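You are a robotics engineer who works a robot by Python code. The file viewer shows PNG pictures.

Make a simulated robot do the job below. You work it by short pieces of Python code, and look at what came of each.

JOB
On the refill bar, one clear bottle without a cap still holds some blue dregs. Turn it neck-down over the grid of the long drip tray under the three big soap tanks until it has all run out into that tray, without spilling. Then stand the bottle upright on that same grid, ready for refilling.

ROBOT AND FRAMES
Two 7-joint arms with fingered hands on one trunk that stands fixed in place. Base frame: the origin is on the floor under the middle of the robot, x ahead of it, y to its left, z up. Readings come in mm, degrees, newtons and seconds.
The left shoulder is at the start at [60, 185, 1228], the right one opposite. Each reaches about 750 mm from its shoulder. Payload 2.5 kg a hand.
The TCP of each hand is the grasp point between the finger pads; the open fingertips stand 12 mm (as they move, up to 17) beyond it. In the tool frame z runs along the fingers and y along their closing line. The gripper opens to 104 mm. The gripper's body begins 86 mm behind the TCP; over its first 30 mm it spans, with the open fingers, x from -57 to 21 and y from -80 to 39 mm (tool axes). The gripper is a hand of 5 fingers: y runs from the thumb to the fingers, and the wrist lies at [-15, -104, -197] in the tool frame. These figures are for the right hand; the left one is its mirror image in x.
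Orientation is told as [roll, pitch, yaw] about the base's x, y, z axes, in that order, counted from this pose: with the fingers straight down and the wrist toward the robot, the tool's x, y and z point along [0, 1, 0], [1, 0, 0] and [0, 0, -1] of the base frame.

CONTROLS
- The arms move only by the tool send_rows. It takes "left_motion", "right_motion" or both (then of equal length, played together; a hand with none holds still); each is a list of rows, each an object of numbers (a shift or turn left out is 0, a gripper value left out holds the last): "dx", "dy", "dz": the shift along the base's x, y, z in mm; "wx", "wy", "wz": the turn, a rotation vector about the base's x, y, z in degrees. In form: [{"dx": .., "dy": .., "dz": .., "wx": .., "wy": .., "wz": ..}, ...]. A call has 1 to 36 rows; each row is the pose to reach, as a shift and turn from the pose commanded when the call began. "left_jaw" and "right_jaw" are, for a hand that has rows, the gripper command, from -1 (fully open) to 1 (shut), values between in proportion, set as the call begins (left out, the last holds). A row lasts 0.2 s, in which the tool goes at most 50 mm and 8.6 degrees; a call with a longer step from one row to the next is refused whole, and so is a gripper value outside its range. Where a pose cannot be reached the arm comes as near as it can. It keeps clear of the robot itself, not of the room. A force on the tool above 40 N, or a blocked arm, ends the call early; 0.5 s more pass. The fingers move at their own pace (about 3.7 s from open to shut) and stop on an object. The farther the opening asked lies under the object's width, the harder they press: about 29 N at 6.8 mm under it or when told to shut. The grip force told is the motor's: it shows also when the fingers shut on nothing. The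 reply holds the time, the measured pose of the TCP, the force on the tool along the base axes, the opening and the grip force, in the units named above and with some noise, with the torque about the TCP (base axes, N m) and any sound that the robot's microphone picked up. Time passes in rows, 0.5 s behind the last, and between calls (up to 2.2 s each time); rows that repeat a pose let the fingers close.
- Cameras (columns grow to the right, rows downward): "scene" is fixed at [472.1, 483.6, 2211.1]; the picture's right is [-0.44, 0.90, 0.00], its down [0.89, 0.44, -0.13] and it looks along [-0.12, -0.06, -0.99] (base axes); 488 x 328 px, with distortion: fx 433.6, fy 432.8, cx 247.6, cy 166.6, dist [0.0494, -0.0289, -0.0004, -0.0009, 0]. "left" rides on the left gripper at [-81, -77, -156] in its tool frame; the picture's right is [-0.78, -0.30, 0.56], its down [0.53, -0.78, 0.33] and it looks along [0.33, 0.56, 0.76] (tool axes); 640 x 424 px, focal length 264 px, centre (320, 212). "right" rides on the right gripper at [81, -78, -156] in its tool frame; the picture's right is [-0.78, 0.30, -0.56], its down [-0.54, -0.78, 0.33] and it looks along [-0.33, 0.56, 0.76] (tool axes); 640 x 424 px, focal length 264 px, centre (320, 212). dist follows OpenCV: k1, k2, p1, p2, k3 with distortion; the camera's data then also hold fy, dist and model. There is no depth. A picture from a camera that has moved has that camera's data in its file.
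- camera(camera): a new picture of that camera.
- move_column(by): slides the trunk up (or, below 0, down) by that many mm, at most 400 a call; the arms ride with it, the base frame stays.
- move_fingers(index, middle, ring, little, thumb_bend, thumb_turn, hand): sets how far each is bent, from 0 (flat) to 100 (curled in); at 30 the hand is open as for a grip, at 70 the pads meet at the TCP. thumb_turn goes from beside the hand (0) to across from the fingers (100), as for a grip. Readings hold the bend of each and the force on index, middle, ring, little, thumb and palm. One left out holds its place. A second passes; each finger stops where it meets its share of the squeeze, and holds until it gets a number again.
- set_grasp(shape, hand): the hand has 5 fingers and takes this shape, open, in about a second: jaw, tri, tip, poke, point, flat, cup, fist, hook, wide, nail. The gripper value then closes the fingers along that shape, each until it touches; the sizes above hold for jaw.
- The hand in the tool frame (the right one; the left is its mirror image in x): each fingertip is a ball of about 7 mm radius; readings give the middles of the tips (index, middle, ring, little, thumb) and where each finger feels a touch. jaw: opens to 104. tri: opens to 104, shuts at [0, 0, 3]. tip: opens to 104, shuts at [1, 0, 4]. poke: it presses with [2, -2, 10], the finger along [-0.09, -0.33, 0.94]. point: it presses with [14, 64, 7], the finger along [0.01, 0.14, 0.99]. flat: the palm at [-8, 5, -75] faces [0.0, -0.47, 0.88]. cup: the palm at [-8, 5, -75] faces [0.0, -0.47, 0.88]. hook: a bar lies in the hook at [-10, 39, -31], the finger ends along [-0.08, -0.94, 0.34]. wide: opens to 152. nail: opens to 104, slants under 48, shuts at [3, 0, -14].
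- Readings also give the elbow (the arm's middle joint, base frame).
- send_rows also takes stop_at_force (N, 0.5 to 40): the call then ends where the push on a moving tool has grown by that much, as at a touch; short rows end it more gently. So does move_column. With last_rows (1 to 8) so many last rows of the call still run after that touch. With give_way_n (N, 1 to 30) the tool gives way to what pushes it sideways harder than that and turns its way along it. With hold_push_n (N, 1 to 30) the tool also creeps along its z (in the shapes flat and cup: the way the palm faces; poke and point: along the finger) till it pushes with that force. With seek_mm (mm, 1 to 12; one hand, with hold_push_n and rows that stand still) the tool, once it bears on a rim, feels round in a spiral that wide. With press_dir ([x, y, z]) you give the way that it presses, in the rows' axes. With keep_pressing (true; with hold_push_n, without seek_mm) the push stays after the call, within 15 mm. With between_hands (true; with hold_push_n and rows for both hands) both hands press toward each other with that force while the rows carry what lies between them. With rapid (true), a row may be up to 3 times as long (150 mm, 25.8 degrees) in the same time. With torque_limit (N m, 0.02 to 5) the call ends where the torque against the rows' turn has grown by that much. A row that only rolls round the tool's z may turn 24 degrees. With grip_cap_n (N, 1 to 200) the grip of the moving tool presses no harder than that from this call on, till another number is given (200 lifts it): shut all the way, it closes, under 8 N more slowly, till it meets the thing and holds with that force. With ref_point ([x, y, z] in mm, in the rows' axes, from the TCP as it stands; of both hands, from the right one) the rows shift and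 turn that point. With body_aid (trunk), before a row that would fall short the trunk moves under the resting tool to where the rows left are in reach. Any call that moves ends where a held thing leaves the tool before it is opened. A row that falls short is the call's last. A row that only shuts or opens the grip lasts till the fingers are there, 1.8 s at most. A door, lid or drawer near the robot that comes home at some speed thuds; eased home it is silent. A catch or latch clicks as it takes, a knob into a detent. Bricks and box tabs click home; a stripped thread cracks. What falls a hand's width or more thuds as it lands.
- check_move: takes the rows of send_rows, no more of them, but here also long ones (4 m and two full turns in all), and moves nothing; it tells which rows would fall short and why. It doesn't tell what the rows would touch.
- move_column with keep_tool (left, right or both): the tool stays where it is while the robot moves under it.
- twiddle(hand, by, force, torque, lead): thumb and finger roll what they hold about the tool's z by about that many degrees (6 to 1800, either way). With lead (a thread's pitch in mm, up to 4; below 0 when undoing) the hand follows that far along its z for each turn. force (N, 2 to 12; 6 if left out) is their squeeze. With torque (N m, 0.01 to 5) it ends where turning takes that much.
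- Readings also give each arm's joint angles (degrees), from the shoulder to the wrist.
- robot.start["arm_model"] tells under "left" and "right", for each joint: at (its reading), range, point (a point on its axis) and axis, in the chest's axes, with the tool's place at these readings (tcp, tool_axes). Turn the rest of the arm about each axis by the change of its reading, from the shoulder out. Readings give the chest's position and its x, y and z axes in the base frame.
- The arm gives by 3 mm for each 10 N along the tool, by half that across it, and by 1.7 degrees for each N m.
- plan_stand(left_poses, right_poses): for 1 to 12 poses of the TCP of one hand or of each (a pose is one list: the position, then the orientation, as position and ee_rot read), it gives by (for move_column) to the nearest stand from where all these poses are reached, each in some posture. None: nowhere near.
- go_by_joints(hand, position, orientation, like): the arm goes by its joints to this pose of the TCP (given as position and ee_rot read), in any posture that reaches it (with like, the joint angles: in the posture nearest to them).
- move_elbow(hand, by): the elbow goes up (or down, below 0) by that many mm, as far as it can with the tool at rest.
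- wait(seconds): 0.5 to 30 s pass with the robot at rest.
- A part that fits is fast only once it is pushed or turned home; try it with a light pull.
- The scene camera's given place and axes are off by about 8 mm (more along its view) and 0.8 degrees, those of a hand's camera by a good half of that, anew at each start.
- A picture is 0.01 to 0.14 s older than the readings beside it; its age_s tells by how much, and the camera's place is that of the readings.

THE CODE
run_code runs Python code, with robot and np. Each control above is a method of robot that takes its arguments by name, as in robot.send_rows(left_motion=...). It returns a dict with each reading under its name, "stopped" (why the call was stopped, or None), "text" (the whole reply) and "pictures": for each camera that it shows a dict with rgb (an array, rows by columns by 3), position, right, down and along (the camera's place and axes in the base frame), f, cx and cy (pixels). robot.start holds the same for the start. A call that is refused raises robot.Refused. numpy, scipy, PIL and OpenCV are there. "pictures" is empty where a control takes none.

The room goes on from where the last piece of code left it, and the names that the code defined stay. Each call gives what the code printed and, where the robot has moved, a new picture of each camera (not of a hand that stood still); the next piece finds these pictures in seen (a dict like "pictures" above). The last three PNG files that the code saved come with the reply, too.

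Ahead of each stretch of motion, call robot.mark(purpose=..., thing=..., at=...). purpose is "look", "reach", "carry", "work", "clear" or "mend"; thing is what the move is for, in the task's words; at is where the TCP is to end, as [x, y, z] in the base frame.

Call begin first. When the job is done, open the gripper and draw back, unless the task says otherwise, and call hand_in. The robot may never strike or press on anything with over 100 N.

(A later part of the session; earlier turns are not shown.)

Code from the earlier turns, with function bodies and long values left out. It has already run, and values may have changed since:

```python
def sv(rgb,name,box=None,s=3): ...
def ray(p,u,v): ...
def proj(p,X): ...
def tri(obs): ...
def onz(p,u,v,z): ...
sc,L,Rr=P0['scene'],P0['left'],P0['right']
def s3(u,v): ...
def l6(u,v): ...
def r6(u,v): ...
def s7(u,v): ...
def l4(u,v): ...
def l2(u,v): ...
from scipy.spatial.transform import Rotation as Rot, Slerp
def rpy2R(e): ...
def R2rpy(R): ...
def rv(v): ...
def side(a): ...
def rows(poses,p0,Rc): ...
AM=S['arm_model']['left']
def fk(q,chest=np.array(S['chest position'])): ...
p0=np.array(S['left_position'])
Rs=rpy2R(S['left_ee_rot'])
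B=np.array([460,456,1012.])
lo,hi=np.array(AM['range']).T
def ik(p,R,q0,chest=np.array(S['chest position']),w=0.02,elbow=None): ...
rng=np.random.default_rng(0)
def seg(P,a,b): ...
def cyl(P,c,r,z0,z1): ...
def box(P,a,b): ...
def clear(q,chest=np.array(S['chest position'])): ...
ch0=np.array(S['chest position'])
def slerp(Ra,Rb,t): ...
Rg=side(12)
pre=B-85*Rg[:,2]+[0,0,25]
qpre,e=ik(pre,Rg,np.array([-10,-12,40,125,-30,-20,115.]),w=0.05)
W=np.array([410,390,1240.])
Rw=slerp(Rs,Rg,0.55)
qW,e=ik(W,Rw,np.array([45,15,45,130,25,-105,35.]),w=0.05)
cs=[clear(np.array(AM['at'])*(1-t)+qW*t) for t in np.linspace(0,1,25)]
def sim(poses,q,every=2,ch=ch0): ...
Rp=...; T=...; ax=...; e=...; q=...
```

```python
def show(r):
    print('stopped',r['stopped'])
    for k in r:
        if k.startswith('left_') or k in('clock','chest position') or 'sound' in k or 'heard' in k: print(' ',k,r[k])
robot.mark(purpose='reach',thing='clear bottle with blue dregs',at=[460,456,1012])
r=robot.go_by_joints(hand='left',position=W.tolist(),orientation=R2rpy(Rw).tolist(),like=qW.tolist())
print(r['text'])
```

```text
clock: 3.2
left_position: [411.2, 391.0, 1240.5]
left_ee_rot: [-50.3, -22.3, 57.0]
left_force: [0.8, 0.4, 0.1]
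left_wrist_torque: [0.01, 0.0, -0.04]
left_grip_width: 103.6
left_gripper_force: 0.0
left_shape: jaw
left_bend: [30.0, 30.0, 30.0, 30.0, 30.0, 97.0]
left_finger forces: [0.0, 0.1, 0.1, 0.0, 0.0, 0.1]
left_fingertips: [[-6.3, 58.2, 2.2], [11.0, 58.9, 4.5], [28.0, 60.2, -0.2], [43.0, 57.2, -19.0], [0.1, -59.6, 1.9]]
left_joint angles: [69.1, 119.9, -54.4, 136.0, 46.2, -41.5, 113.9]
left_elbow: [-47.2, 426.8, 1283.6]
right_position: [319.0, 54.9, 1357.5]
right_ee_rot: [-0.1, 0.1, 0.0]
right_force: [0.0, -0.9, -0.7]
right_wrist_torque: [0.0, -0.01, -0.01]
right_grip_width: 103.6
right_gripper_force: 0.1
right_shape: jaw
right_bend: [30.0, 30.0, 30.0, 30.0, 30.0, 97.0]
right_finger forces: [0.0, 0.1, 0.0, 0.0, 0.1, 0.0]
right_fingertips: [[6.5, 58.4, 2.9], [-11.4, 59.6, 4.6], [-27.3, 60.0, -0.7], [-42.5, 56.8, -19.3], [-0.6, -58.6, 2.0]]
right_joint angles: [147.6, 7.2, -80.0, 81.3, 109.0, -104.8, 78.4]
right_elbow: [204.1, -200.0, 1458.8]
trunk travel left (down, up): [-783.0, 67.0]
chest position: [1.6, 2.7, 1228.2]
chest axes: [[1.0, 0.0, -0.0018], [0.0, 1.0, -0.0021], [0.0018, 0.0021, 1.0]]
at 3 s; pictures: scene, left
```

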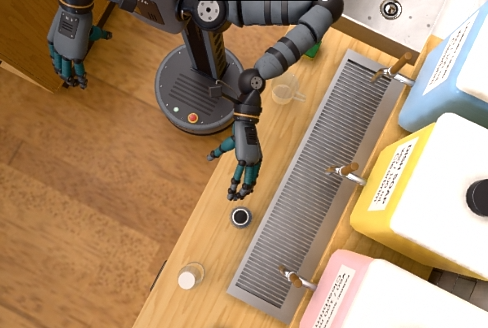

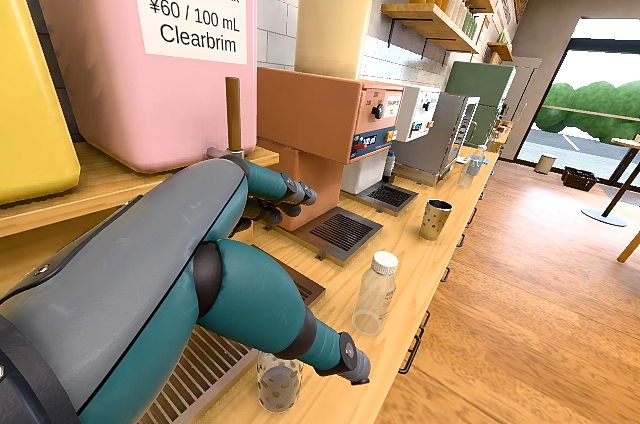

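```python
P1=seen; r1=r
qc=np.array(r['left_joint angles']);pc=np.array(r['left_position']);Rc=rpy2R(r['left_ee_rot'])
print(fk(qc)[0],fk(qc)[2][[3,5]])
def survey(p,R,qc,n=50,ch=ch0):
    sols=[]
    for i in range(n):
        q,e=ik(np.array(p,float),R,rng.uniform(lo,hi),ch,w=0.002)
        if e<1 and all(np.abs(q-s).max()>15 for s in sols): sols.append(q)
    for q in sorted(sols,key=lambda q:(q[1]>90,q[5]>0,fk(q)[2][3][1])):
        cs=[clear(qc*(1-t)+q*t,ch) for t in np.linspace(0,1,25)]
        dev=max(seg(fk(qc*(1-t)+q*t,ch)[0][None],fk(qc,ch)[0],p)[0] for t in np.linspace(0,1,13))
        print(q,fk(q,ch)[2][3],{k:min(c[k] for c in cs) for k in ('bot','jug','taps','cnt')},int(dev))
print('here');survey(W,Rw,qc)
print('B');survey([430,420,1200],side(12),qc)
print('pre');survey(pre,side(12),qc)
sv(P1['scene']['rgb'],'a.png',(150,0,400,240),5)
sv(P1['left']['rgb'],'b.png',(220,230,420,424),6)
```

```text
[ 407.6  387.  1244. ] [[ -49.1  427.2 1283. ]
 [ 195.6  357.7 1309.1]]
here
[119.9 -16.4  90.7 135.3 -42.1 -93.8 -58.3] [ 288.8  127.9 1360.9] {'bot': 151, 'jug': 165, 'taps': 0, 'cnt': 261} 505
[142.4 -12.9 107.2 135.3 -48.8 -77.2 -74.5] [ 227.   143.1 1437.3] {'bot': 151, 'jug': 167, 'taps': 0, 'cnt': 262} 594
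[170.    1.  125.4 135.3 -50.1 -52.3 -97.6] [ 117.1  205.6 1492.6] {'bot': 132, 'jug': 120, 'taps': 0, 'cnt': 129} 688
[  49.1   16.7   45.7  135.3   17.7 -115.    24.4] [ 261.3  276.5 1073.3] {'bot': 151, 'jug': 110, 'taps': 92, 'cnt': 104} 195
[  33.3   31.8   42.1  135.3   32.8 -105.5   45.5] [ 194.2  339.2 1051.6] {'bot': 151, 'jug': 50, 'taps': 92, 'cnt': 76} 158
[  7.8  51.9  46.  135.3  45.4 -87.2  67.9] [  94.5  406.7 1077.2] {'bot': 151, 'jug': 4, 'taps': 94, 'cnt': 102} 137
[-24.8  64.3  63.9 135.3  50.2 -70.9  82.8] [  25.3  436.4 1133.9] {'bot': 151, 'jug': 62, 'taps': 96, 'cnt': 158} 144
[-66.   67.8  93.7 135.3  50.8 -57.2  95.2] [ -17.5  442.7 1196.3] {'bot': 146, 'jug': 119, 'taps': 93, 'cnt': 214} 170
[108.9 -15.8  82.5 135.3 142.9 100.9 130.3] [ 309.4  130.7 1317.5] {'bot': 151, 'jug': 163, 'taps': 0, 'cnt': 259} 604
[ 81.   -7.1  62.8 135.3 162.3 115.  158.3] [ 327.8  169.6 1196.3] {'bot': 151, 'jug': 151, 'taps': 0, 'cnt': 221} 538
[  28.9   35.8   41.9  135.3 -144.1  102.3 -129.7] [ 175.   354.3 1051.7] {'bot': 151, 'jug': 29, 'taps': 92, 'cnt': 76} 354
[ -50.3   67.6   82.   135.3 -129.1   62.   -89.3] [  -4.   442.4 1172.9] {'bot': 136, 'jug': 103, 'taps': 95, 'cnt': 197} 282
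[  25.9  147.   -42.   135.3   -6.9  -24.  -169.7] [ -23.2  343.  1432.7] {'bot': 136, 'jug': 185, 'taps': 77, 'cnt': 245} 112
[ 31.7 141.8 -42.  135.3   7.2 -24.  172. ] [ -35.3  362.4 1410.3] {'bot': 151, 'jug': 193, 'taps': 117, 'cnt': 276} 25
[ 49.3 128.6 -45.7 135.3  35.2 -31.2 133.3] [ -51.   404.8 1342.3] {'bot': 151, 'jug': 193, 'taps': 121, 'cnt': 276} 4
[ 72.8 118.2 -57.5 135.3  46.7 -42.8 111.6] [ -45.3  430.9 1272.8] {'bot': 151, 'jug': 189, 'taps': 116, 'cnt': 273} 0
[ 96.4 113.4 -73.4 135.3  50.  -51.6 100.9] [ -30.6  440.5 1224.9] {'bot': 151, 'jug': 156, 'taps': 104, 'cnt': 249} 4
[120.8 112.2 -91.4 135.3  50.9 -59.3  93.3] [ -11.9  442.8 1186.2] {'bot': 150, 'jug': 120, 'taps': 99, 'cnt': 211} 14
[  36.9  137.3  -42.5  135.2 -161.6   25.4  -22.7] [ -43.   377.7 1389.3] {'bot': 98, 'jug': 193, 'taps': 121, 'cnt': 231} 77
[  75.7  117.4  -59.4  135.3 -132.6   44.   -70. ] [ -43.7  432.7 1265.9] {'bot': 117, 'jug': 184, 'taps': 114, 'cnt': 249} 121
[ 118.1  112.2  -89.4  135.3 -129.1   58.4  -86. ] [ -14.3  442.8 1190.2] {'bot': 123, 'jug': 125, 'taps': 99, 'cnt': 215} 140
B
[ 30.5 -23.   42.9 138.5 -16.6 -50.5  63.5] [ 201.1   92.5 1017.4] {'bot': 76, 'jug': 94, 'taps': 92, 'cnt': 84} 311
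[ 21.2 -11.8  33.6 138.5 -22.7 -55.6  81.1] [171.9 141.3 986.4] {'bot': 76, 'jug': 70, 'taps': 92, 'cnt': 59} 278
[134.3 -10.9 147.  138.5  28.  -71.5 -65.5] [ 262.   144.5 1403.9] {'bot': 76, 'jug': 124, 'taps': 0, 'cnt': 209} 593
[ 10.1   9.3  22.4 138.5 -27.6 -66.4 107. ] [124.5 237.  971.1] {'bot': 76, 'jug': 22, 'taps': 92, 'cnt': 27} 224
[  4.7  23.7  17.  138.5 -27.8 -73.9 122.1] [ 99.1 299.5 986.6] {'bot': 76, 'jug': -12, 'taps': 93, 'cnt': 15} 190
[ -1.5  44.9  10.6 138.5 -24.7 -84.1 142.9] [  74.4  378.6 1039.9] {'bot': 76, 'jug': -33, 'taps': 93, 'cnt': 64} 140
[  89.1   89.8 -101.6  138.5   -8.1  -98.3 -171.6] [  79.8  455.1 1225.1] {'bot': 47, 'jug': 140, 'taps': 90, 'cnt': 182} 84
[  30.4  -23.    42.9  138.5  163.4   50.5 -116.5] [ 201.1   92.5 1017.4] {'bot': 76, 'jug': 94, 'taps': 92, 'cnt': 84} 414
[ 17.   -5.   29.4 138.5 155.   58.9 -89.9] [155.6 171.6 976. ] {'bot': 76, 'jug': 55, 'taps': 92, 'cnt': 47} 381
[  3.   29.1  15.2 138.5 152.6  76.6 -52.5] [ 91.2 321.6 997.1] {'bot': 76, 'jug': -26, 'taps': 93, 'cnt': 22} 334
[ -2.5  48.7   9.5 138.5 156.2  85.8 -33.3] [  71.7  390.5 1052.8] {'bot': 76, 'jug': -20, 'taps': 94, 'cnt': 77} 309
[ -7.9  72.1   3.5 138.5 164.   94.3 -10.1] [  68.1  442.6 1145.6] {'bot': 76, 'jug': 72, 'taps': 95, 'cnt': 170} 277
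[ -26.8  147.   -14.   138.5   18.5  -92.3 -111.6] [ 177.5  335.8 1420.3] {'bot': 76, 'jug': 160, 'taps': 47, 'cnt': 210} 156
[ -21.9  128.7   -8.9  138.5   10.8  -97.3 -130.6] [ 139.5  397.5 1376.4] {'bot': 73, 'jug': 164, 'taps': 65, 'cnt': 202} 119
[ -15.6   97.    -0.1  138.5   -4.7  -99.1 -164.3] [  87.5  453.1 1255.7] {'bot': 63, 'jug': 158, 'taps': 102, 'cnt': 198} 49
[ -46.9   90.3   34.3  138.5   -8.   -98.3 -171.4] [  80.   455.1 1226. ] {'bot': 61, 'jug': 141, 'taps': 103, 'cnt': 197} 33
[ -66.    90.2   53.4  138.5   -8.   -98.3 -171.5] [  79.9  455.1 1225.4] {'bot': 58, 'jug': 141, 'taps': 105, 'cnt': 194} 40
[ -25.   140.7  -12.2  138.5 -164.    94.3   61.9] [ 164.   359.1 1408. ] {'bot': 68, 'jug': 110, 'taps': 76, 'cnt': 55} 193
pre
[ 74.3 -23.  132.  125.5  53.  -72.1 -27.7] [ 300.8   93.4 1147.2] {'bot': 51, 'jug': 56, 'taps': 0, 'cnt': 47} 422
[ -4.  -23.   48.  125.5   6.9 -16.1  71.3] [ 55.6  93.8 973.9] {'bot': 28, 'jug': 28, 'taps': 92, 'cnt': 29} 279
[-15.4 -10.7  35.1 125.5 -36.9 -21.1 125.5] [  4.8 147.  966.3] {'bot': 1, 'jug': -6, 'taps': 93, 'cnt': 15} 250
[ 87.4  -8.  147.  125.5  46.  -87.8 -41.3] [ 327.4  158.2 1200.5] {'bot': 55, 'jug': 30, 'taps': 0, 'cnt': 47} 468
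[-23.1   2.6  25.6 125.5 -52.4 -32.7 150.9] [-29.3 206.4 973.8] {'bot': 0, 'jug': -37, 'taps': 93, 'cnt': 12} 223
[-31.3  24.9  13.7 125.5 -56.7 -53.3 172. ] [ -49.7  303.4 1011. ] {'bot': 0, 'jug': -36, 'taps': 93, 'cnt': 35} 188
[ -35.3   48.2    2.4  125.5  -52.5  -73.6 -172. ] [ -27.7  387.4 1071.3] {'bot': 0, 'jug': -20, 'taps': 94, 'cnt': 47} 95
[  78.2   80.7 -136.4  125.5  -28.7 -106.4 -135.6] [ 112.6  449.4 1203.6] {'bot': 0, 'jug': 48, 'taps': 73, 'cnt': 28} 88
[  56.2   82.9 -112.4  125.5  -31.5 -104.4 -139.1] [  98.3  450.8 1194.3] {'bot': 0, 'jug': 42, 'taps': 62, 'cnt': 38} 98
[  27.2   83.3  -81.6  125.5  -33.9 -102.5 -142.3] [  85.5  451.1 1185.3] {'bot': 0, 'jug': 35, 'taps': 68, 'cnt': 45} 96
[  74.3  -23.   132.   125.5 -127.    72.1  152.3] [ 300.8   93.4 1147.3] {'bot': 61, 'jug': 56, 'taps': 0, 'cnt': 47} 537
[-16.4  -9.2  33.9 125.5 140.2  22.3 -50.5] [  0.  153.6 966.5] {'bot': 26, 'jug': -10, 'taps': 93, 'cnt': 14} 318
[  87.5   -8.   147.   125.5 -134.1   87.8  138.7] [ 327.4  158.3 1200.6] {'bot': 66, 'jug': 30, 'taps': 0, 'cnt': 47} 572
[-31.4  25.5  13.5 125.5 123.3  53.8  -7.5] [ -49.7  306.  1012.4] {'bot': 2, 'jug': -35, 'taps': 93, 'cnt': 37} 289
[-35.4  49.2   1.9 125.5 127.8  74.4   8.6] [ -26.   390.3 1074.1] {'bot': 0, 'jug': -19, 'taps': 95, 'cnt': 47} 263
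[-31.2  69.7 -13.8 125.5 135.8  90.6  23.1] [  25.2  436.9 1135.1] {'bot': 0, 'jug': 7, 'taps': 96, 'cnt': 47} 235
[  63.2   82.4 -119.9  125.5  149.2  105.    41.8] [ 102.   450.6 1196.8] {'bot': 0, 'jug': 43, 'taps': 90, 'cnt': 47} 168
[ 20.6  83.2 -74.6 125.5 145.6 102.   37. ] [  82.5  451.  1183.3] {'bot': 0, 'jug': 34, 'taps': 93, 'cnt': 47} 184
[170.   99.7 138.7 125.5 142.3  98.8  32.6] [  64.1  449.2 1169.3] {'bot': 69, 'jug': -17, 'taps': 100, 'cnt': -16} 769
at 3 s; pictures: a.png, b.png
```

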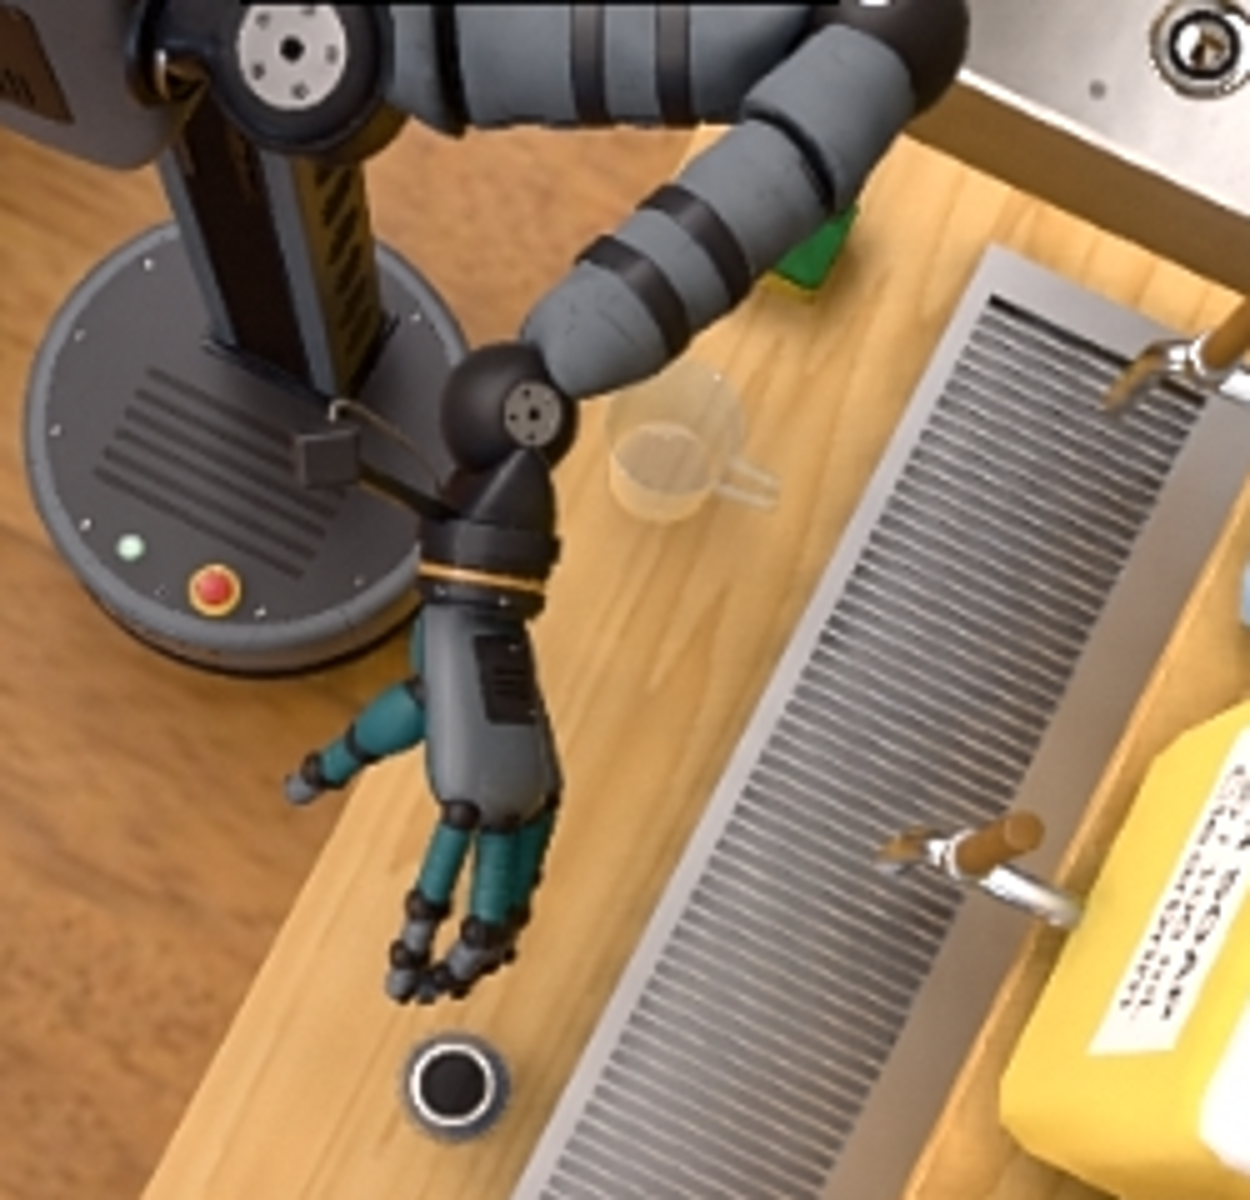

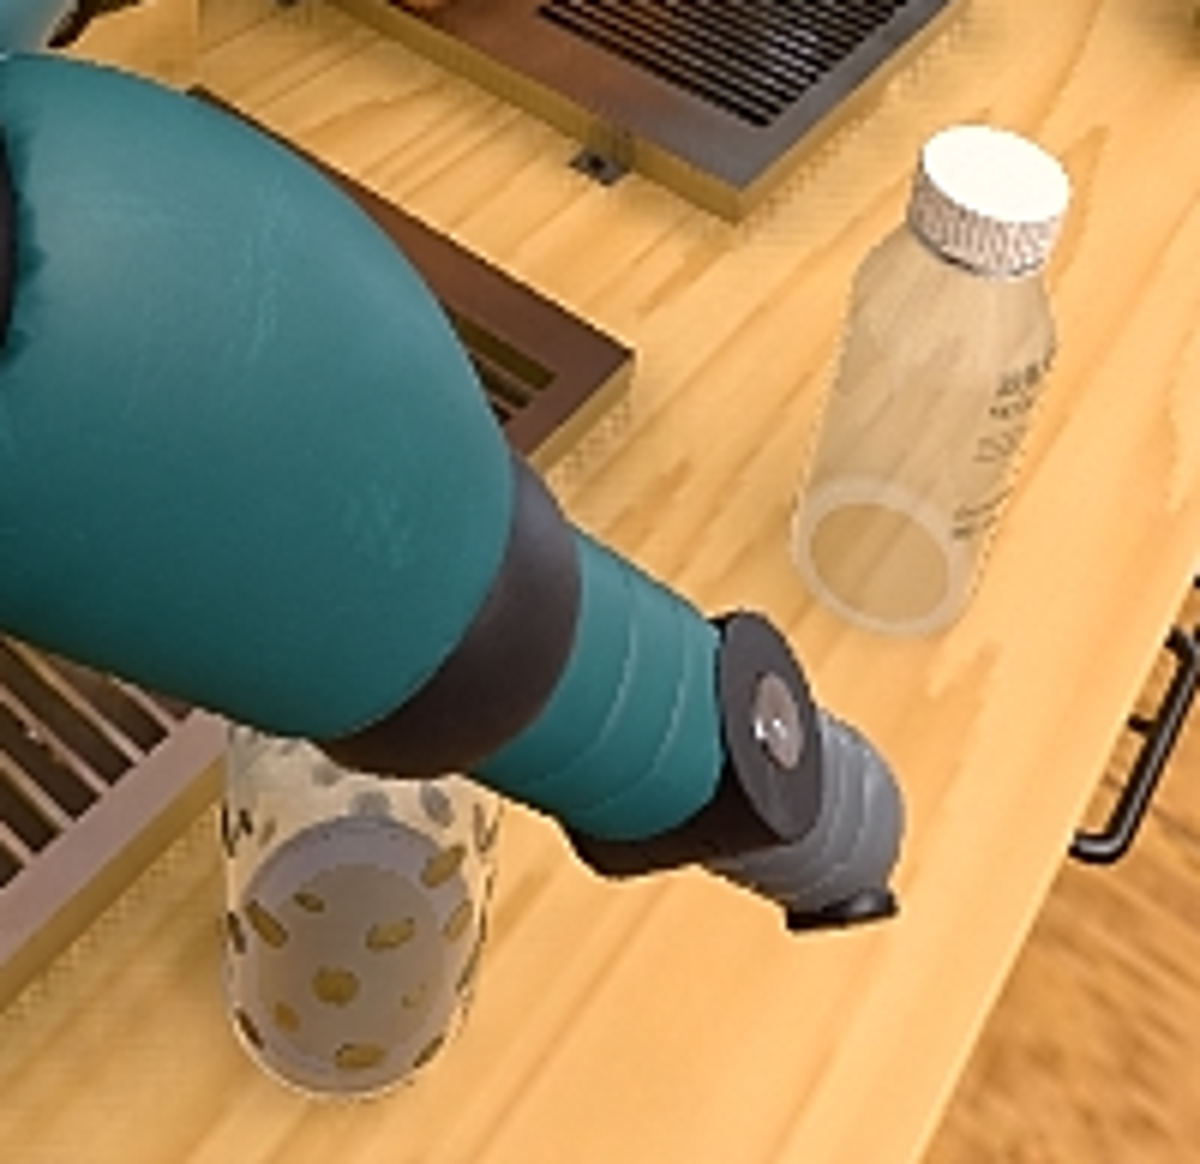

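```python
res=[]
for Wt in ([450,420,1200],[470,430,1200],[470,430,1170],[450,440,1170],[480,440,1220],[490,440,1190],[460,450,1150]):
  for a in (-10,0,12):
    for s in (0.7,0.85,1.0):
      Rt=slerp(Rs,side(a),s)
      for ey in (200,260,310):
        qt,e=ik(np.array(Wt,float),Rt,np.array([25,15,35,125,0,-70,80.]),elbow=np.array([170,ey,1000]))
        if e>1: continue
        path=[qc*(1-t)+qt*t for t in np.linspace(0,1,19)]
        dev=max(seg(fk(q)[0][None],fk(qc)[0],Wt)[0] for q in path)
        if dev>185: continue
        cs=[clear(q) for q in path];m={k:min(c[k] for c in cs) for k in ('bot','jug','taps','cnt')}
        res.append((m['jug'],Wt,a,s,qt,fk(qt)[2][3],fk(qt)[2][5],m,int(dev)))
for x in sorted(res,key=lambda x:-x[0])[:30]: print(*x[1:])
```

```text
[480, 440, 1220] -10 0.7 [ 35.   26.1  45.7 112.7  36.5 -86.   40.5] [ 206.6  317.  1043.7] [ 260.5  437.7 1262.7] {'bot': 125, 'jug': 63, 'taps': 65, 'cnt': 68} 180
[490, 440, 1190] -10 0.7 [ 31.3  22.5  46.6 111.4  36.6 -80.8  37.2] [ 198.4  302.3 1028.1] [ 270.5  437.7 1232.8] {'bot': 103, 'jug': 58, 'taps': 60, 'cnt': 54} 181
[470, 430, 1200] -10 0.7 [ 30.9  22.4  48.3 116.9  37.1 -85.6  39.3] [ 196.5  302.  1026.7] [ 250.5  427.7 1242.8] {'bot': 102, 'jug': 56, 'taps': 78, 'cnt': 53} 181
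[450, 420, 1200] -10 0.7 [ 29.4  21.1  50.8 122.2  38.3 -89.3  40.1] [ 191.6  297.1 1020.7] [ 230.5  417.7 1242.8] {'bot': 96, 'jug': 53, 'taps': 92, 'cnt': 48} 182
[470, 430, 1170] -10 0.7 [ 27.   18.3  50.7 116.8  38.2 -81.8  35.2] [ 185.4  285.  1010.9] [ 250.5  427.8 1212.9] {'bot': 75, 'jug': 50, 'taps': 78, 'cnt': 42} 184
[450, 440, 1170] -10 0.7 [ 27.   18.7  55.4 117.8  40.8 -85.4  32.8] [ 183.8  287.6 1011.2] [ 230.5  437.7 1212.9] {'bot': 74, 'jug': 48, 'taps': 79, 'cnt': 42} 184
[460, 450, 1150] -10 0.7 [ 26.1  17.4  56.  113.6  41.4 -81.3  28.9] [ 181.   282.2 1007.2] [ 240.5  447.8 1192.9] {'bot': 67, 'jug': 47, 'taps': 67, 'cnt': 40} 184
[480, 440, 1220] -10 0.7 [ 30.3  30.3  43.6 112.6  39.8 -82.2  45.3] [ 186.5  333.5 1041.3] [ 260.5  437.7 1262.8] {'bot': 125, 'jug': 43, 'taps': 65, 'cnt': 66} 170
[480, 440, 1220] 0 0.7 [ 27.7  27.8  40.8 118.5  30.3 -78.8  51.1] [ 181.5  323.1 1030.3] [ 261.7  409.1 1257.5] {'bot': 127, 'jug': 40, 'taps': 67, 'cnt': 55} 178
[490, 440, 1190] -10 0.7 [ 26.5  26.9  44.  111.4  39.7 -76.7  42.5] [ 177.2  320.2 1025.8] [ 270.5  437.8 1232.9] {'bot': 103, 'jug': 37, 'taps': 60, 'cnt': 50} 171
[480, 440, 1220] 12 0.7 [ 25.   25.8  35.5 123.7  16.7 -75.5  59.1] [ 175.3  313.3 1020.4] [ 268.1  375.4 1250.5] {'bot': 129, 'jug': 36, 'taps': 67, 'cnt': 45} 184
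[470, 430, 1200] -10 0.7 [ 26.   26.5  46.2 116.9  40.2 -81.6  44.3] [ 175.3  319.  1024. ] [ 250.5  427.8 1242.9] {'bot': 102, 'jug': 35, 'taps': 78, 'cnt': 48} 172
[450, 420, 1200] -10 0.7 [ 24.4  25.   49.1 122.2  41.2 -85.3  44.9] [ 170.3  313.1 1017.5] [ 230.5  417.8 1243. ] {'bot': 96, 'jug': 32, 'taps': 93, 'cnt': 42} 175
[490, 440, 1190] 0 0.7 [ 23.5  24.6  40.9 117.   29.9 -72.5  49.2] [ 169.6  309.8 1015.2] [ 271.7  409.2 1227.6] {'bot': 103, 'jug': 32, 'taps': 65, 'cnt': 40} 180
[470, 430, 1200] 0 0.7 [ 23.2  24.2  42.9 122.5  30.5 -77.6  50.2] [ 168.   308.4 1013.6] [ 251.7  399.2 1237.6] {'bot': 104, 'jug': 31, 'taps': 79, 'cnt': 39} 182
[470, 430, 1170] -10 0.7 [ 21.9  22.5  48.1 116.8  41.  -77.6  40.5] [ 163.   302.6 1007.9] [ 250.5  427.8 1213. ] {'bot': 75, 'jug': 29, 'taps': 78, 'cnt': 34} 176
[450, 440, 1170] -10 0.7 [ 22.1  22.   53.3 117.8  43.6 -81.4  37.3] [ 162.7  301.7 1007.4] [ 230.5  437.8 1213. ] {'bot': 74, 'jug': 29, 'taps': 79, 'cnt': 34} 176
[460, 450, 1150] -10 0.7 [ 21.1  20.8  53.5 113.6  44.2 -77.1  33.4] [ 159.7  296.6 1003.3] [ 240.5  447.9 1193. ] {'bot': 67, 'jug': 29, 'taps': 69, 'cnt': 31} 176
at 3 s; pictures: none, as the robot has not moved
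```

```python
def hax(a): return np.array([np.cos(np.radians(a)),np.sin(np.radians(a)),0])
def swivel(p,R,q,n=14):
    out=[]
    for i in range(n):
        _,_,pts=fk(q); u=pts[5]-pts[1];u/=np.linalg.norm(u)
        el=pts[1]+rv(u*-8)@(pts[3]-pts[1])
        q,e=ik(p,R,q,w=0.001,elbow=el); c=clear(q)
        print('   ',q,round(e,1),fk(q)[2][3],c['jug'],c['cnt'])
        if fk(q)[2][3][2]>pts[3][2] and i>3: break
    return q
for W2,a,pr in (([465,445,1225],25,30),([460,435,1230],28,35)):
    W2=np.array(W2,float);R2=rv(hax(a+37)*pr)@side(a)
    ps=[(pc+(W2-pc)*t,slerp(Rc,R2,t)) for t in np.linspace(1/8,1,8)]
    print(np.degrees(Rot.from_matrix(R2@Rc.T).magnitude()))
    q=sim(ps,qc);print('wrist',fk(q)[2][5])
    q=swivel(W2,R2,q,16)
    print(robot.check_move(left_motion=rows(ps,W,Rw))['text'])
```

```text
49.45935170572803
[ 424.6  404.5 1236.6] [ 70.1 110.7 -58.6 138.3  27.5 -59.8 129.8] 0.0 [ -11.7  443.7 1266. ] [151, 181, 98, 165, 225, 270, 271]
[ 438.1  418.  1232.8] [ 68.1  99.5 -60.1 137.9  15.1 -79.5 138.2] 0.0 [  37.5  454.2 1248.9] [147, 168, 92, 154, 214, 263, 259]
[ 451.6  431.5 1228.9] [ 66.5  87.  -61.6 133.1   4.7 -96.8 141.7] 0.0 [  92.2  453.9 1225.6] [138, 153, 109, 144, 204, 250, 236]
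[ 465.  445. 1225.] [  66.5   75.3  -63.7  124.2   -4.9 -109.4  143.5] 0.0 [ 141.9  441.8 1203.4] [133, 135, 99, 137, 197, 228, 217]
wrist [ 328.   268.3 1229.8]
    [  47.6   71.   -41.5  124.2  -10.7 -108.4  135.9] 0.0 [ 143.7  436.3 1172.9] 105 197
    [  37.1   65.3  -27.7  124.2  -16.4 -106.7  128.5] 0.0 [ 146.7  426.8 1143.5] 76 168
    [  31.3   59.   -18.5  124.2  -21.7 -104.3  121.4] 0.0 [ 151.   413.5 1115.8] 51 140
    [  28.1   52.3  -11.8  124.2  -26.6 -101.4  114.6] 0.0 [ 156.3  396.7 1090.3] 30 115
    [ 26.5  45.5  -6.4 124.2 -31.1 -97.9 108.2] 0.0 [ 162.6  376.6 1067.5] 20 92
    [ 25.8  38.7  -1.9 124.2 -35.1 -93.9 102.1] 0.0 [ 169.7  353.7 1047.9] 23 72
    [ 25.8  31.8   2.2 124.2 -38.7 -89.6  96.3] 0.0 [ 177.6  328.4 1031.8] 39 56
    [ 26.4  24.9   6.  124.2 -41.8 -84.9  90.8] 0.0 [ 186.1  301.2 1019.5] 62 46
    [ 27.4  18.1   9.7 124.2 -44.5 -79.9  85.5] 0.0 [ 194.9  272.7 1011.3] 88 48
    [ 28.8  11.4  13.4 124.2 -46.8 -74.8  80.3] 0.0 [ 204.1  243.3 1007.4] 110 63
    [ 30.7   4.7  17.2 124.2 -48.6 -69.4  75.2] 0.0 [ 213.2  213.7 1007.8] 134 85
every row is in reach
left fingertips at the last pose, as now bent (base frame): [[451.0, 495.0, 1252.0], [444.0, 500.0, 1238.0], [433.0, 503.0, 1225.0], [411.0, 495.0, 1216.0], [486.0, 395.0, 1201.0]]
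50.727734861832936
[ 423.4  402.  1237.9] [ 69.2 109.8 -56.4 138.9  28.6 -62.5 128.4] 0.0 [  -7.7  444.7 1266.6] [153, 181, 97, 168, 228, 270, 274]
[ 435.6  413.  1235.2] [ 66.9  97.1 -56.6 138.7  16.6 -84.7 134.2] 0.0 [  48.4  455.1 1246. ] [150, 166, 94, 159, 219, 261, 256]
[ 447.8  424.  1232.6] [  66.1   83.2  -58.5  133.6    4.7 -103.3  135. ] 0.0 [ 108.5  451.2 1219.1] [140, 147, 119, 152, 212, 244, 230]
[ 460.  435. 1230.] [  56.8   68.6  -49.6  124.1  -11.1 -115.   129.7] 0.3 [ 160.9  431.1 1178.6] [135, 114, 112, 149, 209, 203, 197]
wrist [ 332.9  251.4 1238. ]
    [  45.4   63.5  -35.2  124.1  -17.7 -113.3  122. ] 0.0 [ 164.3  421.7 1149.2] 87 174
    [  38.4   57.5  -25.   124.1  -23.9 -110.7  114.7] 0.0 [ 168.4  408.5 1121.5] 63 146
    [  34.2   51.1  -17.4  124.1  -29.5 -107.5  107.9] 0.0 [ 173.4  391.7 1095.9] 46 120
    [  31.6   44.4  -11.5  124.1  -34.6 -103.6  101.5] 0.0 [ 179.   371.6 1073.1] 37 98
    [ 30.2  37.6  -6.5 124.1 -39.2 -99.3  95.6] 0.0 [ 185.2  348.5 1053.3] 40 78
    [ 29.6  30.8  -2.  124.1 -43.3 -94.5  90.1] 0.0 [ 191.9  323.  1037.1] 54 62
    [ 29.6  23.9   2.1 124.1 -46.9 -89.4  85. ] 0.0 [ 199.   295.4 1024.7] 76 52
    [ 30.1  17.    6.  124.1 -50.  -84.   80.2] 0.0 [ 206.3  266.5 1016.4] 98 56
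    [ 31.1  10.2   9.8 124.1 -52.7 -78.3  75.6] 0.0 [ 213.6  236.6 1012.3] 119 71
    [ 32.5   3.5  13.7 124.1 -55.  -72.5  71.2] 0.0 [ 220.9  206.5 1012.5] 143 94
every row is in reach
left fingertips at the last pose, as now bent (base frame): [[446.0, 483.0, 1260.0], [437.0, 488.0, 1247.0], [425.0, 491.0, 1235.0], [403.0, 482.0, 1227.0], [482.0, 388.0, 1202.0]]
at 3 s; pictures: scene
```

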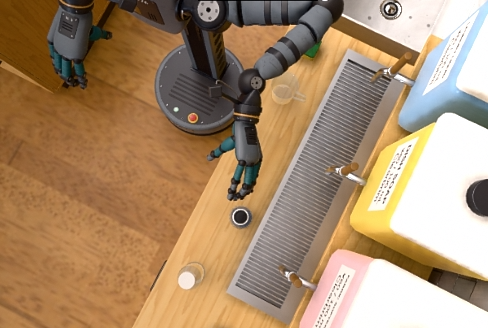

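```python
W2=np.array([476,448,1235.]);R2=rv(hax(61)*30)@side(24)
ps=[(W+(W2-W)*t,slerp(Rw,R2,t)) for t in np.linspace(1/7,1,7)]
r=robot.send_rows(left_motion=rows(ps,W,Rw));show(r)
cur=(W2,R2);print(R2rpy(R2))
q=swivel(fk(np.array(r['left_joint angles']))[0],fk(np.array(r['left_joint angles']))[1],np.array(r['left_joint angles']),16)
```

```text
stopped None
  clock 5.7
  left_position [475.9, 447.3, 1234.8]
  left_ee_rot [-70.8, -23.7, 109.8]
  left_force [-0.7, -0.2, -0.2]
  left_wrist_torque [0.0, -0.04, 0.02]
  left_grip_width 103.6
  left_gripper_force 0.2
  left_shape jaw
  left_bend [30.0, 30.0, 30.0, 30.0, 30.0, 97.0]
  left_finger forces [0.0, 0.0, 0.0, 0.1, 0.0, 0.0]
  left_fingertips [[-6.3, 58.2, 2.2], [11.0, 58.9, 4.5], [28.0, 60.2, -0.2], [43.0, 57.2, -19.0], [0.1, -59.6, 1.9]]
  left_joint angles [66.0, 74.3, -59.8, 123.0, -4.7, -107.4, 140.2]
  left_elbow [144.4, 440.1, 1199.8]
  chest position [3.8, 2.9, 1228.3]
[-70.8 -23.5 110. ]
    [  49.    69.8  -39.5  123.   -10.4 -106.5  132.7] 0.0 [ 149.   434.3 1172.2] 105 197
    [  39.5   64.1  -26.6  123.   -15.8 -104.8  125.5] 0.0 [ 153.6  424.2 1143.5] 78 168
    [  34.2   57.7  -17.8  123.   -21.  -102.6  118.4] 0.0 [ 159.3  410.4 1116.6] 55 141
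    [ 31.2  51.1 -11.2 123.  -25.8 -99.7 111.7] 0.0 [ 166.   393.1 1092. ] 38 116
    [ 29.7  44.3  -6.  123.  -30.2 -96.3 105.3] 0.0 [ 173.5  372.6 1070.2] 31 95
    [ 29.1  37.5  -1.4 123.  -34.1 -92.5  99.2] 0.0 [ 181.7  349.4 1051.7] 36 76
    [ 29.2  30.6   2.6 123.  -37.6 -88.3  93.3] 0.0 [ 190.4  323.9 1036.8] 53 61
    [ 29.9  23.8   6.5 123.  -40.7 -83.7  87.7] 0.0 [ 199.5  296.7 1025.7] 75 53
    [ 30.9  17.1  10.3 123.  -43.4 -78.9  82.3] 0.0 [ 208.8  268.1 1018.8] 98 57
    [ 32.4  10.4  14.1 123.  -45.7 -73.8  77.1] 0.0 [ 218.1  238.9 1016. ] 120 72
    [ 34.3   3.8  18.  123.  -47.5 -68.6  71.8] 0.0 [ 227.1  209.5 1017.6] 144 94
at 6 s; pictures: scene, left
```

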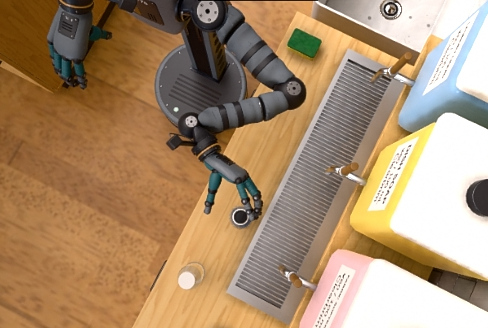

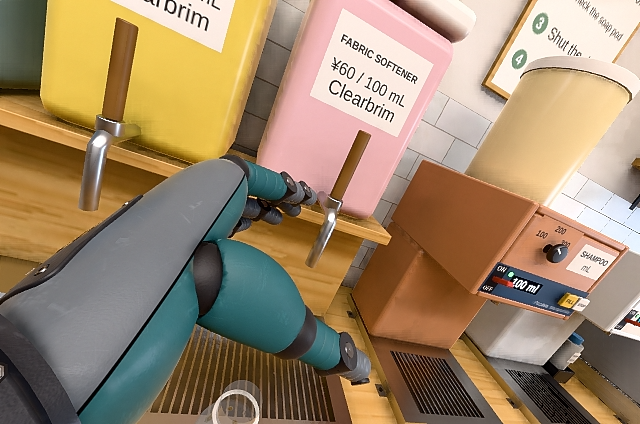

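```python
P2=seen;L2=P2['left'];L1=P1['left']
sv(L2['rgb'],'a.png',(190,360,290,424),10)
print('tap2 tip',tri([s7(897,222),l4(550,735),(L2,88,208)]))
print('tap3 tip',tri([s7(570,890),l4(440,213),(L2,310,265)]))
print('mouth',tri([s3(723,650),l6(363,691),(L2,236,412)]))
print('bottom',onz(L1,220+352/6-.5,230+975/6-.5,927),onz(*l6(530,790),927))
qn=np.array(r['left_joint angles']);pn,Rn,_=fk(qn)
Rg=side(25)
def descent(pA,RA,G,Rg,n=14):
    c1=pA+np.array([-25,0,-90]);c2=G-45*Rg[:,2]+[0,0,30]
    out=[]
    for t in np.linspace(1/n,1,n):
        out.append(((1-t)**3*pA+3*(1-t)**2*t*c1+3*(1-t)*t*t*c2+t**3*G,slerp(RA,Rg,min(1,t*2.2))))
    return out
for q0 in (qn,np.array([29.9,23.8,6.5,123,-40.7,-83.7,87.7]),np.array([32.4,10.4,14.1,123,-45.7,-73.8,77.1])):
    print('--');q=sim(descent(W2,R2,B,Rg,15),q0,3)
    a=42;T=np.array([385,608,1055.]);Rp=side(a);ax=hax(a+35)
    q=sim([(B+[0,0,45]+(T-B-[0,0,45])*t,slerp(Rg,Rp,t)) for t in np.linspace(0,1,6)],q,6)
    q=sim([(T+[0,0,np.interp(t,[0,30,90,120,150,180],[0,0,-32,-20,-8,0])],rv(ax*t)@Rp) for t in np.arange(11,177,11)],q,4)
```

```text
tap2 tip (array([ 262.4,  607.6, 1142.2]), [5.7, 8.0, 5.4])
tap3 tip (array([ 527.7,  600.7, 1148. ]), [4.5, 8.1, 8.1])
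mouth (array([ 462.3,  457.2, 1062.6]), [4.0, 5.4, 6.7])
bottom [451.  456.4 927. ] [452.6 460.6 927. ]
--
[ 460.8  447.  1180.1] [  54.9   75.9  -63.8  124.1  -10.4 -107.9  165.4] 0.0 [ 132.4  442.8 1189. ] [85, 119, 100, 140, 199, 199, 192]
[ 447.8  445.3 1126.3] [  13.1   62.5  -27.2  122.   -29.8 -102.5  172. ] 0.1 [ 107.2  420.6 1104.1] [41, 31, 112, 148, 206, 129, 124]
[ 440.8  445.  1077.5] [ -0.5  46.9 -14.6 117.  -44.7 -91.4 172. ] 0.0 [  77.5  379.3 1041. ] [40, -32, 127, 159, 208, 65, 72]
[ 443.6  447.9 1038.1] [ -4.3  34.7  -8.  109.9 -54.6 -79.9 172. ] 0.0 [  62.9  337.  1004.6] [37, -26, 143, 175, 205, 29, 33]
[ 460.  456. 1012.] [ -2.1  24.3  -1.6 101.1 -62.5 -68.2 172. ] 0.0 [ 70.7 296.3 982.2] [37, 13, 148, 184, 197, 12, 7]
[ 385.  608. 1055.] [ -4.5  33.7  17.6  96.9 -51.4 -68.7 168. ] 0.0 [  61.5  340.3 1006.9] [62, -32, 69, 80, 54, 31, 50]
[ 385.   608.  1047.5] [ -8.6  45.4  11.3  99.7 -43.5 -77.5 129.9] 0.0 [  51.1  380.7 1041.7] [64, -31, 55, 51, 49, 66, 57]
[ 385.   608.  1024.1] [ -5.3  55.2  -1.3  96.6 -37.5 -83.4  94.8] 0.0 [  65.2  407.  1073.7] [10, -2, 52, 65, 53, 35, 15]
[ 385.   608.  1039.8] [  5.3  62.7 -14.8  95.1 -29.6 -87.1  53.4] 0.0 [  90.8  422.9 1103.2] [12, 27, 79, 41, 65, 65, 46]
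[ 385.   608.  1053.9] [ 16.4  64.4 -27.7  91.4 -25.2 -88.   12. ] 0.0 [ 112.   424.9 1114.6] [5, 41, 50, 47, 78, 29, 79]
--
[ 460.8  447.  1180.1] [ 15.9  17.1  11.  124.1 -46.7 -73.5 108.4] 0.0 [149.1 268.8 987.4] [85, 63, 100, 140, 199, 31, 192]
[ 447.8  445.3 1126.3] [  5.5  10.1  13.3 122.  -54.6 -63.3 131.2] 0.0 [104.7 237.3 967. ] [41, 76, 112, 148, 206, 43, 124]
[ 440.8  445.  1077.5] [ -0.8   6.9  13.8 117.  -62.  -56.9 146.2] 0.0 [ 75.6 222.9 961.2] [40, 85, 127, 159, 208, 54, 72]
[ 443.6  447.9 1038.1] [ -2.8   6.3  13.6 109.9 -68.2 -53.4 156.5] 0.0 [ 66.2 220.  960.4] [37, 85, 143, 175, 205, 48, 33]
[ 460.  456. 1012.] [ -0.3   7.3  13.1 101.1 -72.5 -51.5 164. ] 0.0 [ 77.9 224.4 961.5] [37, 83, 148, 184, 197, 22, 7]
[ 385.  608. 1055.] [  2.9  18.5  30.   96.9 -60.8 -54.2 156.9] 0.0 [ 90.1 280.8 977.3] [62, 24, 69, 80, 54, 15, 50]
[ 385.   608.  1047.5] [ -2.   28.4  23.5  99.7 -54.1 -63.3 116.8] 0.0 [ 70.  321.  994.8] [64, -14, 55, 51, 49, 19, 57]
[ 385.   608.  1024.1] [ -2.7  37.9  13.4  96.6 -49.9 -70.6  81.2] 0.0 [  69.4  355.1 1018.3] [10, -45, 52, 65, 53, 35, 15]
[ 385.   608.  1039.8] [  2.4  48.3   1.8  95.1 -41.3 -78.2  40.9] 0.0 [  87.4  387.4 1051. ] [12, -22, 79, 41, 65, 65, 46]
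[ 385.   608.  1053.9] [  9.8  55.1 -11.6  91.4 -34.2 -82.8   2.9] 0.0 [ 105.9  404.5 1077. ] [5, 3, 50, 47, 78, 29, 79]
--
[ 460.8  447.  1180.1] [ 19.7   3.2  18.9 124.1 -49.8 -62.2  97.5] 0.0 [168.3 207.  981.9] [85, 121, 100, 140, 199, 77, 192]
[ 447.8  445.3 1126.3] [ 10.3  -4.8  22.8 122.  -56.7 -49.7 120.2] 0.0 [126.4 171.  966.8] [41, 139, 112, 148, 206, 98, 124]
[ 440.8  445.  1077.5] [  4.7  -8.7  25.1 117.  -65.  -41.2 135.8] 0.0 [100.1 153.  963. ] [40, 140, 127, 159, 208, 87, 72]
[ 443.6  447.9 1038.1] [  2.9  -9.4  26.4 109.9 -74.  -36.8 148.5] 0.0 [ 91.2 150.5 962.1] [37, 139, 143, 175, 205, 48, 33]
[ 460.  456. 1012.] [  4.9  -7.1  26.7 101.1 -81.1 -35.8 158.7] 0.0 [100.6 161.1 962.2] [37, 136, 148, 184, 197, 22, 7]
[ 385.  608. 1055.] [ 11.    7.4  41.   96.9 -67.  -41.3 148.5] 0.0 [125.5 233.6 970.7] [62, 70, 69, 80, 54, 26, 50]
[ 385.   608.  1047.5] [  5.3  15.9  33.5  99.7 -60.8 -50.7 107.2] 0.0 [100.1 270.3 975. ] [64, 36, 55, 51, 49, 19, 57]
[ 385.   608.  1024.1] [  2.7  24.2  24.3  96.6 -58.5 -58.2  71.3] 0.0 [ 89.7 304.  987.4] [10, 8, 52, 65, 53, 14, 15]
[ 385.   608.  1039.8] [  5.1  34.1  14.1  95.1 -51.2 -67.3  29.9] 0.0 [  98.7  340.8 1010.8] [12, -24, 79, 41, 65, 35, 46]
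[ 385.   608.  1053.9] [  8.3  42.5   2.6  91.4 -44.5 -74.3  -7.6] 0.0 [ 108.3  368.4 1035.6] [5, -34, 50, 47, 78, 29, 79]
at 6 s; pictures: a.png
```

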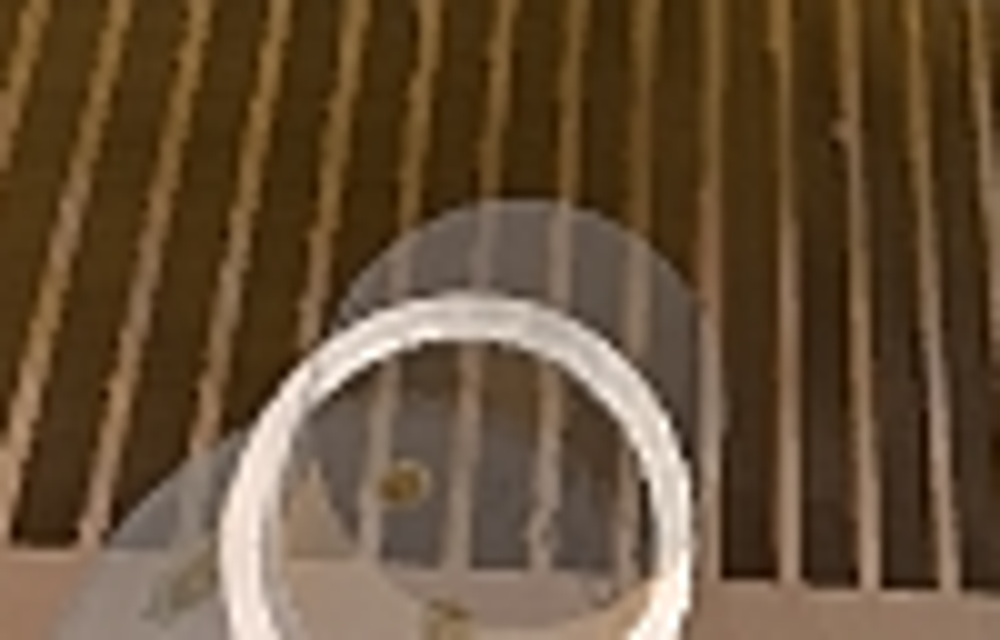

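```python
r=robot.move_elbow(hand='left',by=-182);show(r)
sv(L2['rgb'],'a.png',(280,100,520,424),4)
sv(L2['rgb'],'b.png',(50,0,250,230),4)
```

```text
stopped None
  clock 8.2
  left_position [475.8, 447.2, 1234.7]
  left_ee_rot [-70.7, -23.6, 109.8]
  left_force [-0.1, 0.7, 0.4]
  left_wrist_torque [-0.03, 0.01, -0.03]
  left_grip_width 103.6
  left_gripper_force 0.1
  left_shape jaw
  left_bend [30.0, 30.0, 30.0, 30.0, 30.0, 97.0]
  left_finger forces [0.1, 0.0, 0.0, 0.1, 0.0, 0.0]
  left_fingertips [[-6.3, 58.2, 2.2], [11.0, 58.9, 4.5], [28.0, 60.2, -0.2], [43.0, 57.2, -19.0], [0.1, -59.6, 1.9]]
  left_joint angles [30.3, 21.1, 8.3, 123.0, -41.8, -81.8, 85.3]
  left_elbow [203.9, 282.8, 1020.2]
  chest position [3.0, 2.6, 1228.0]
at 8 s; pictures: scene, a.png, b.png
```

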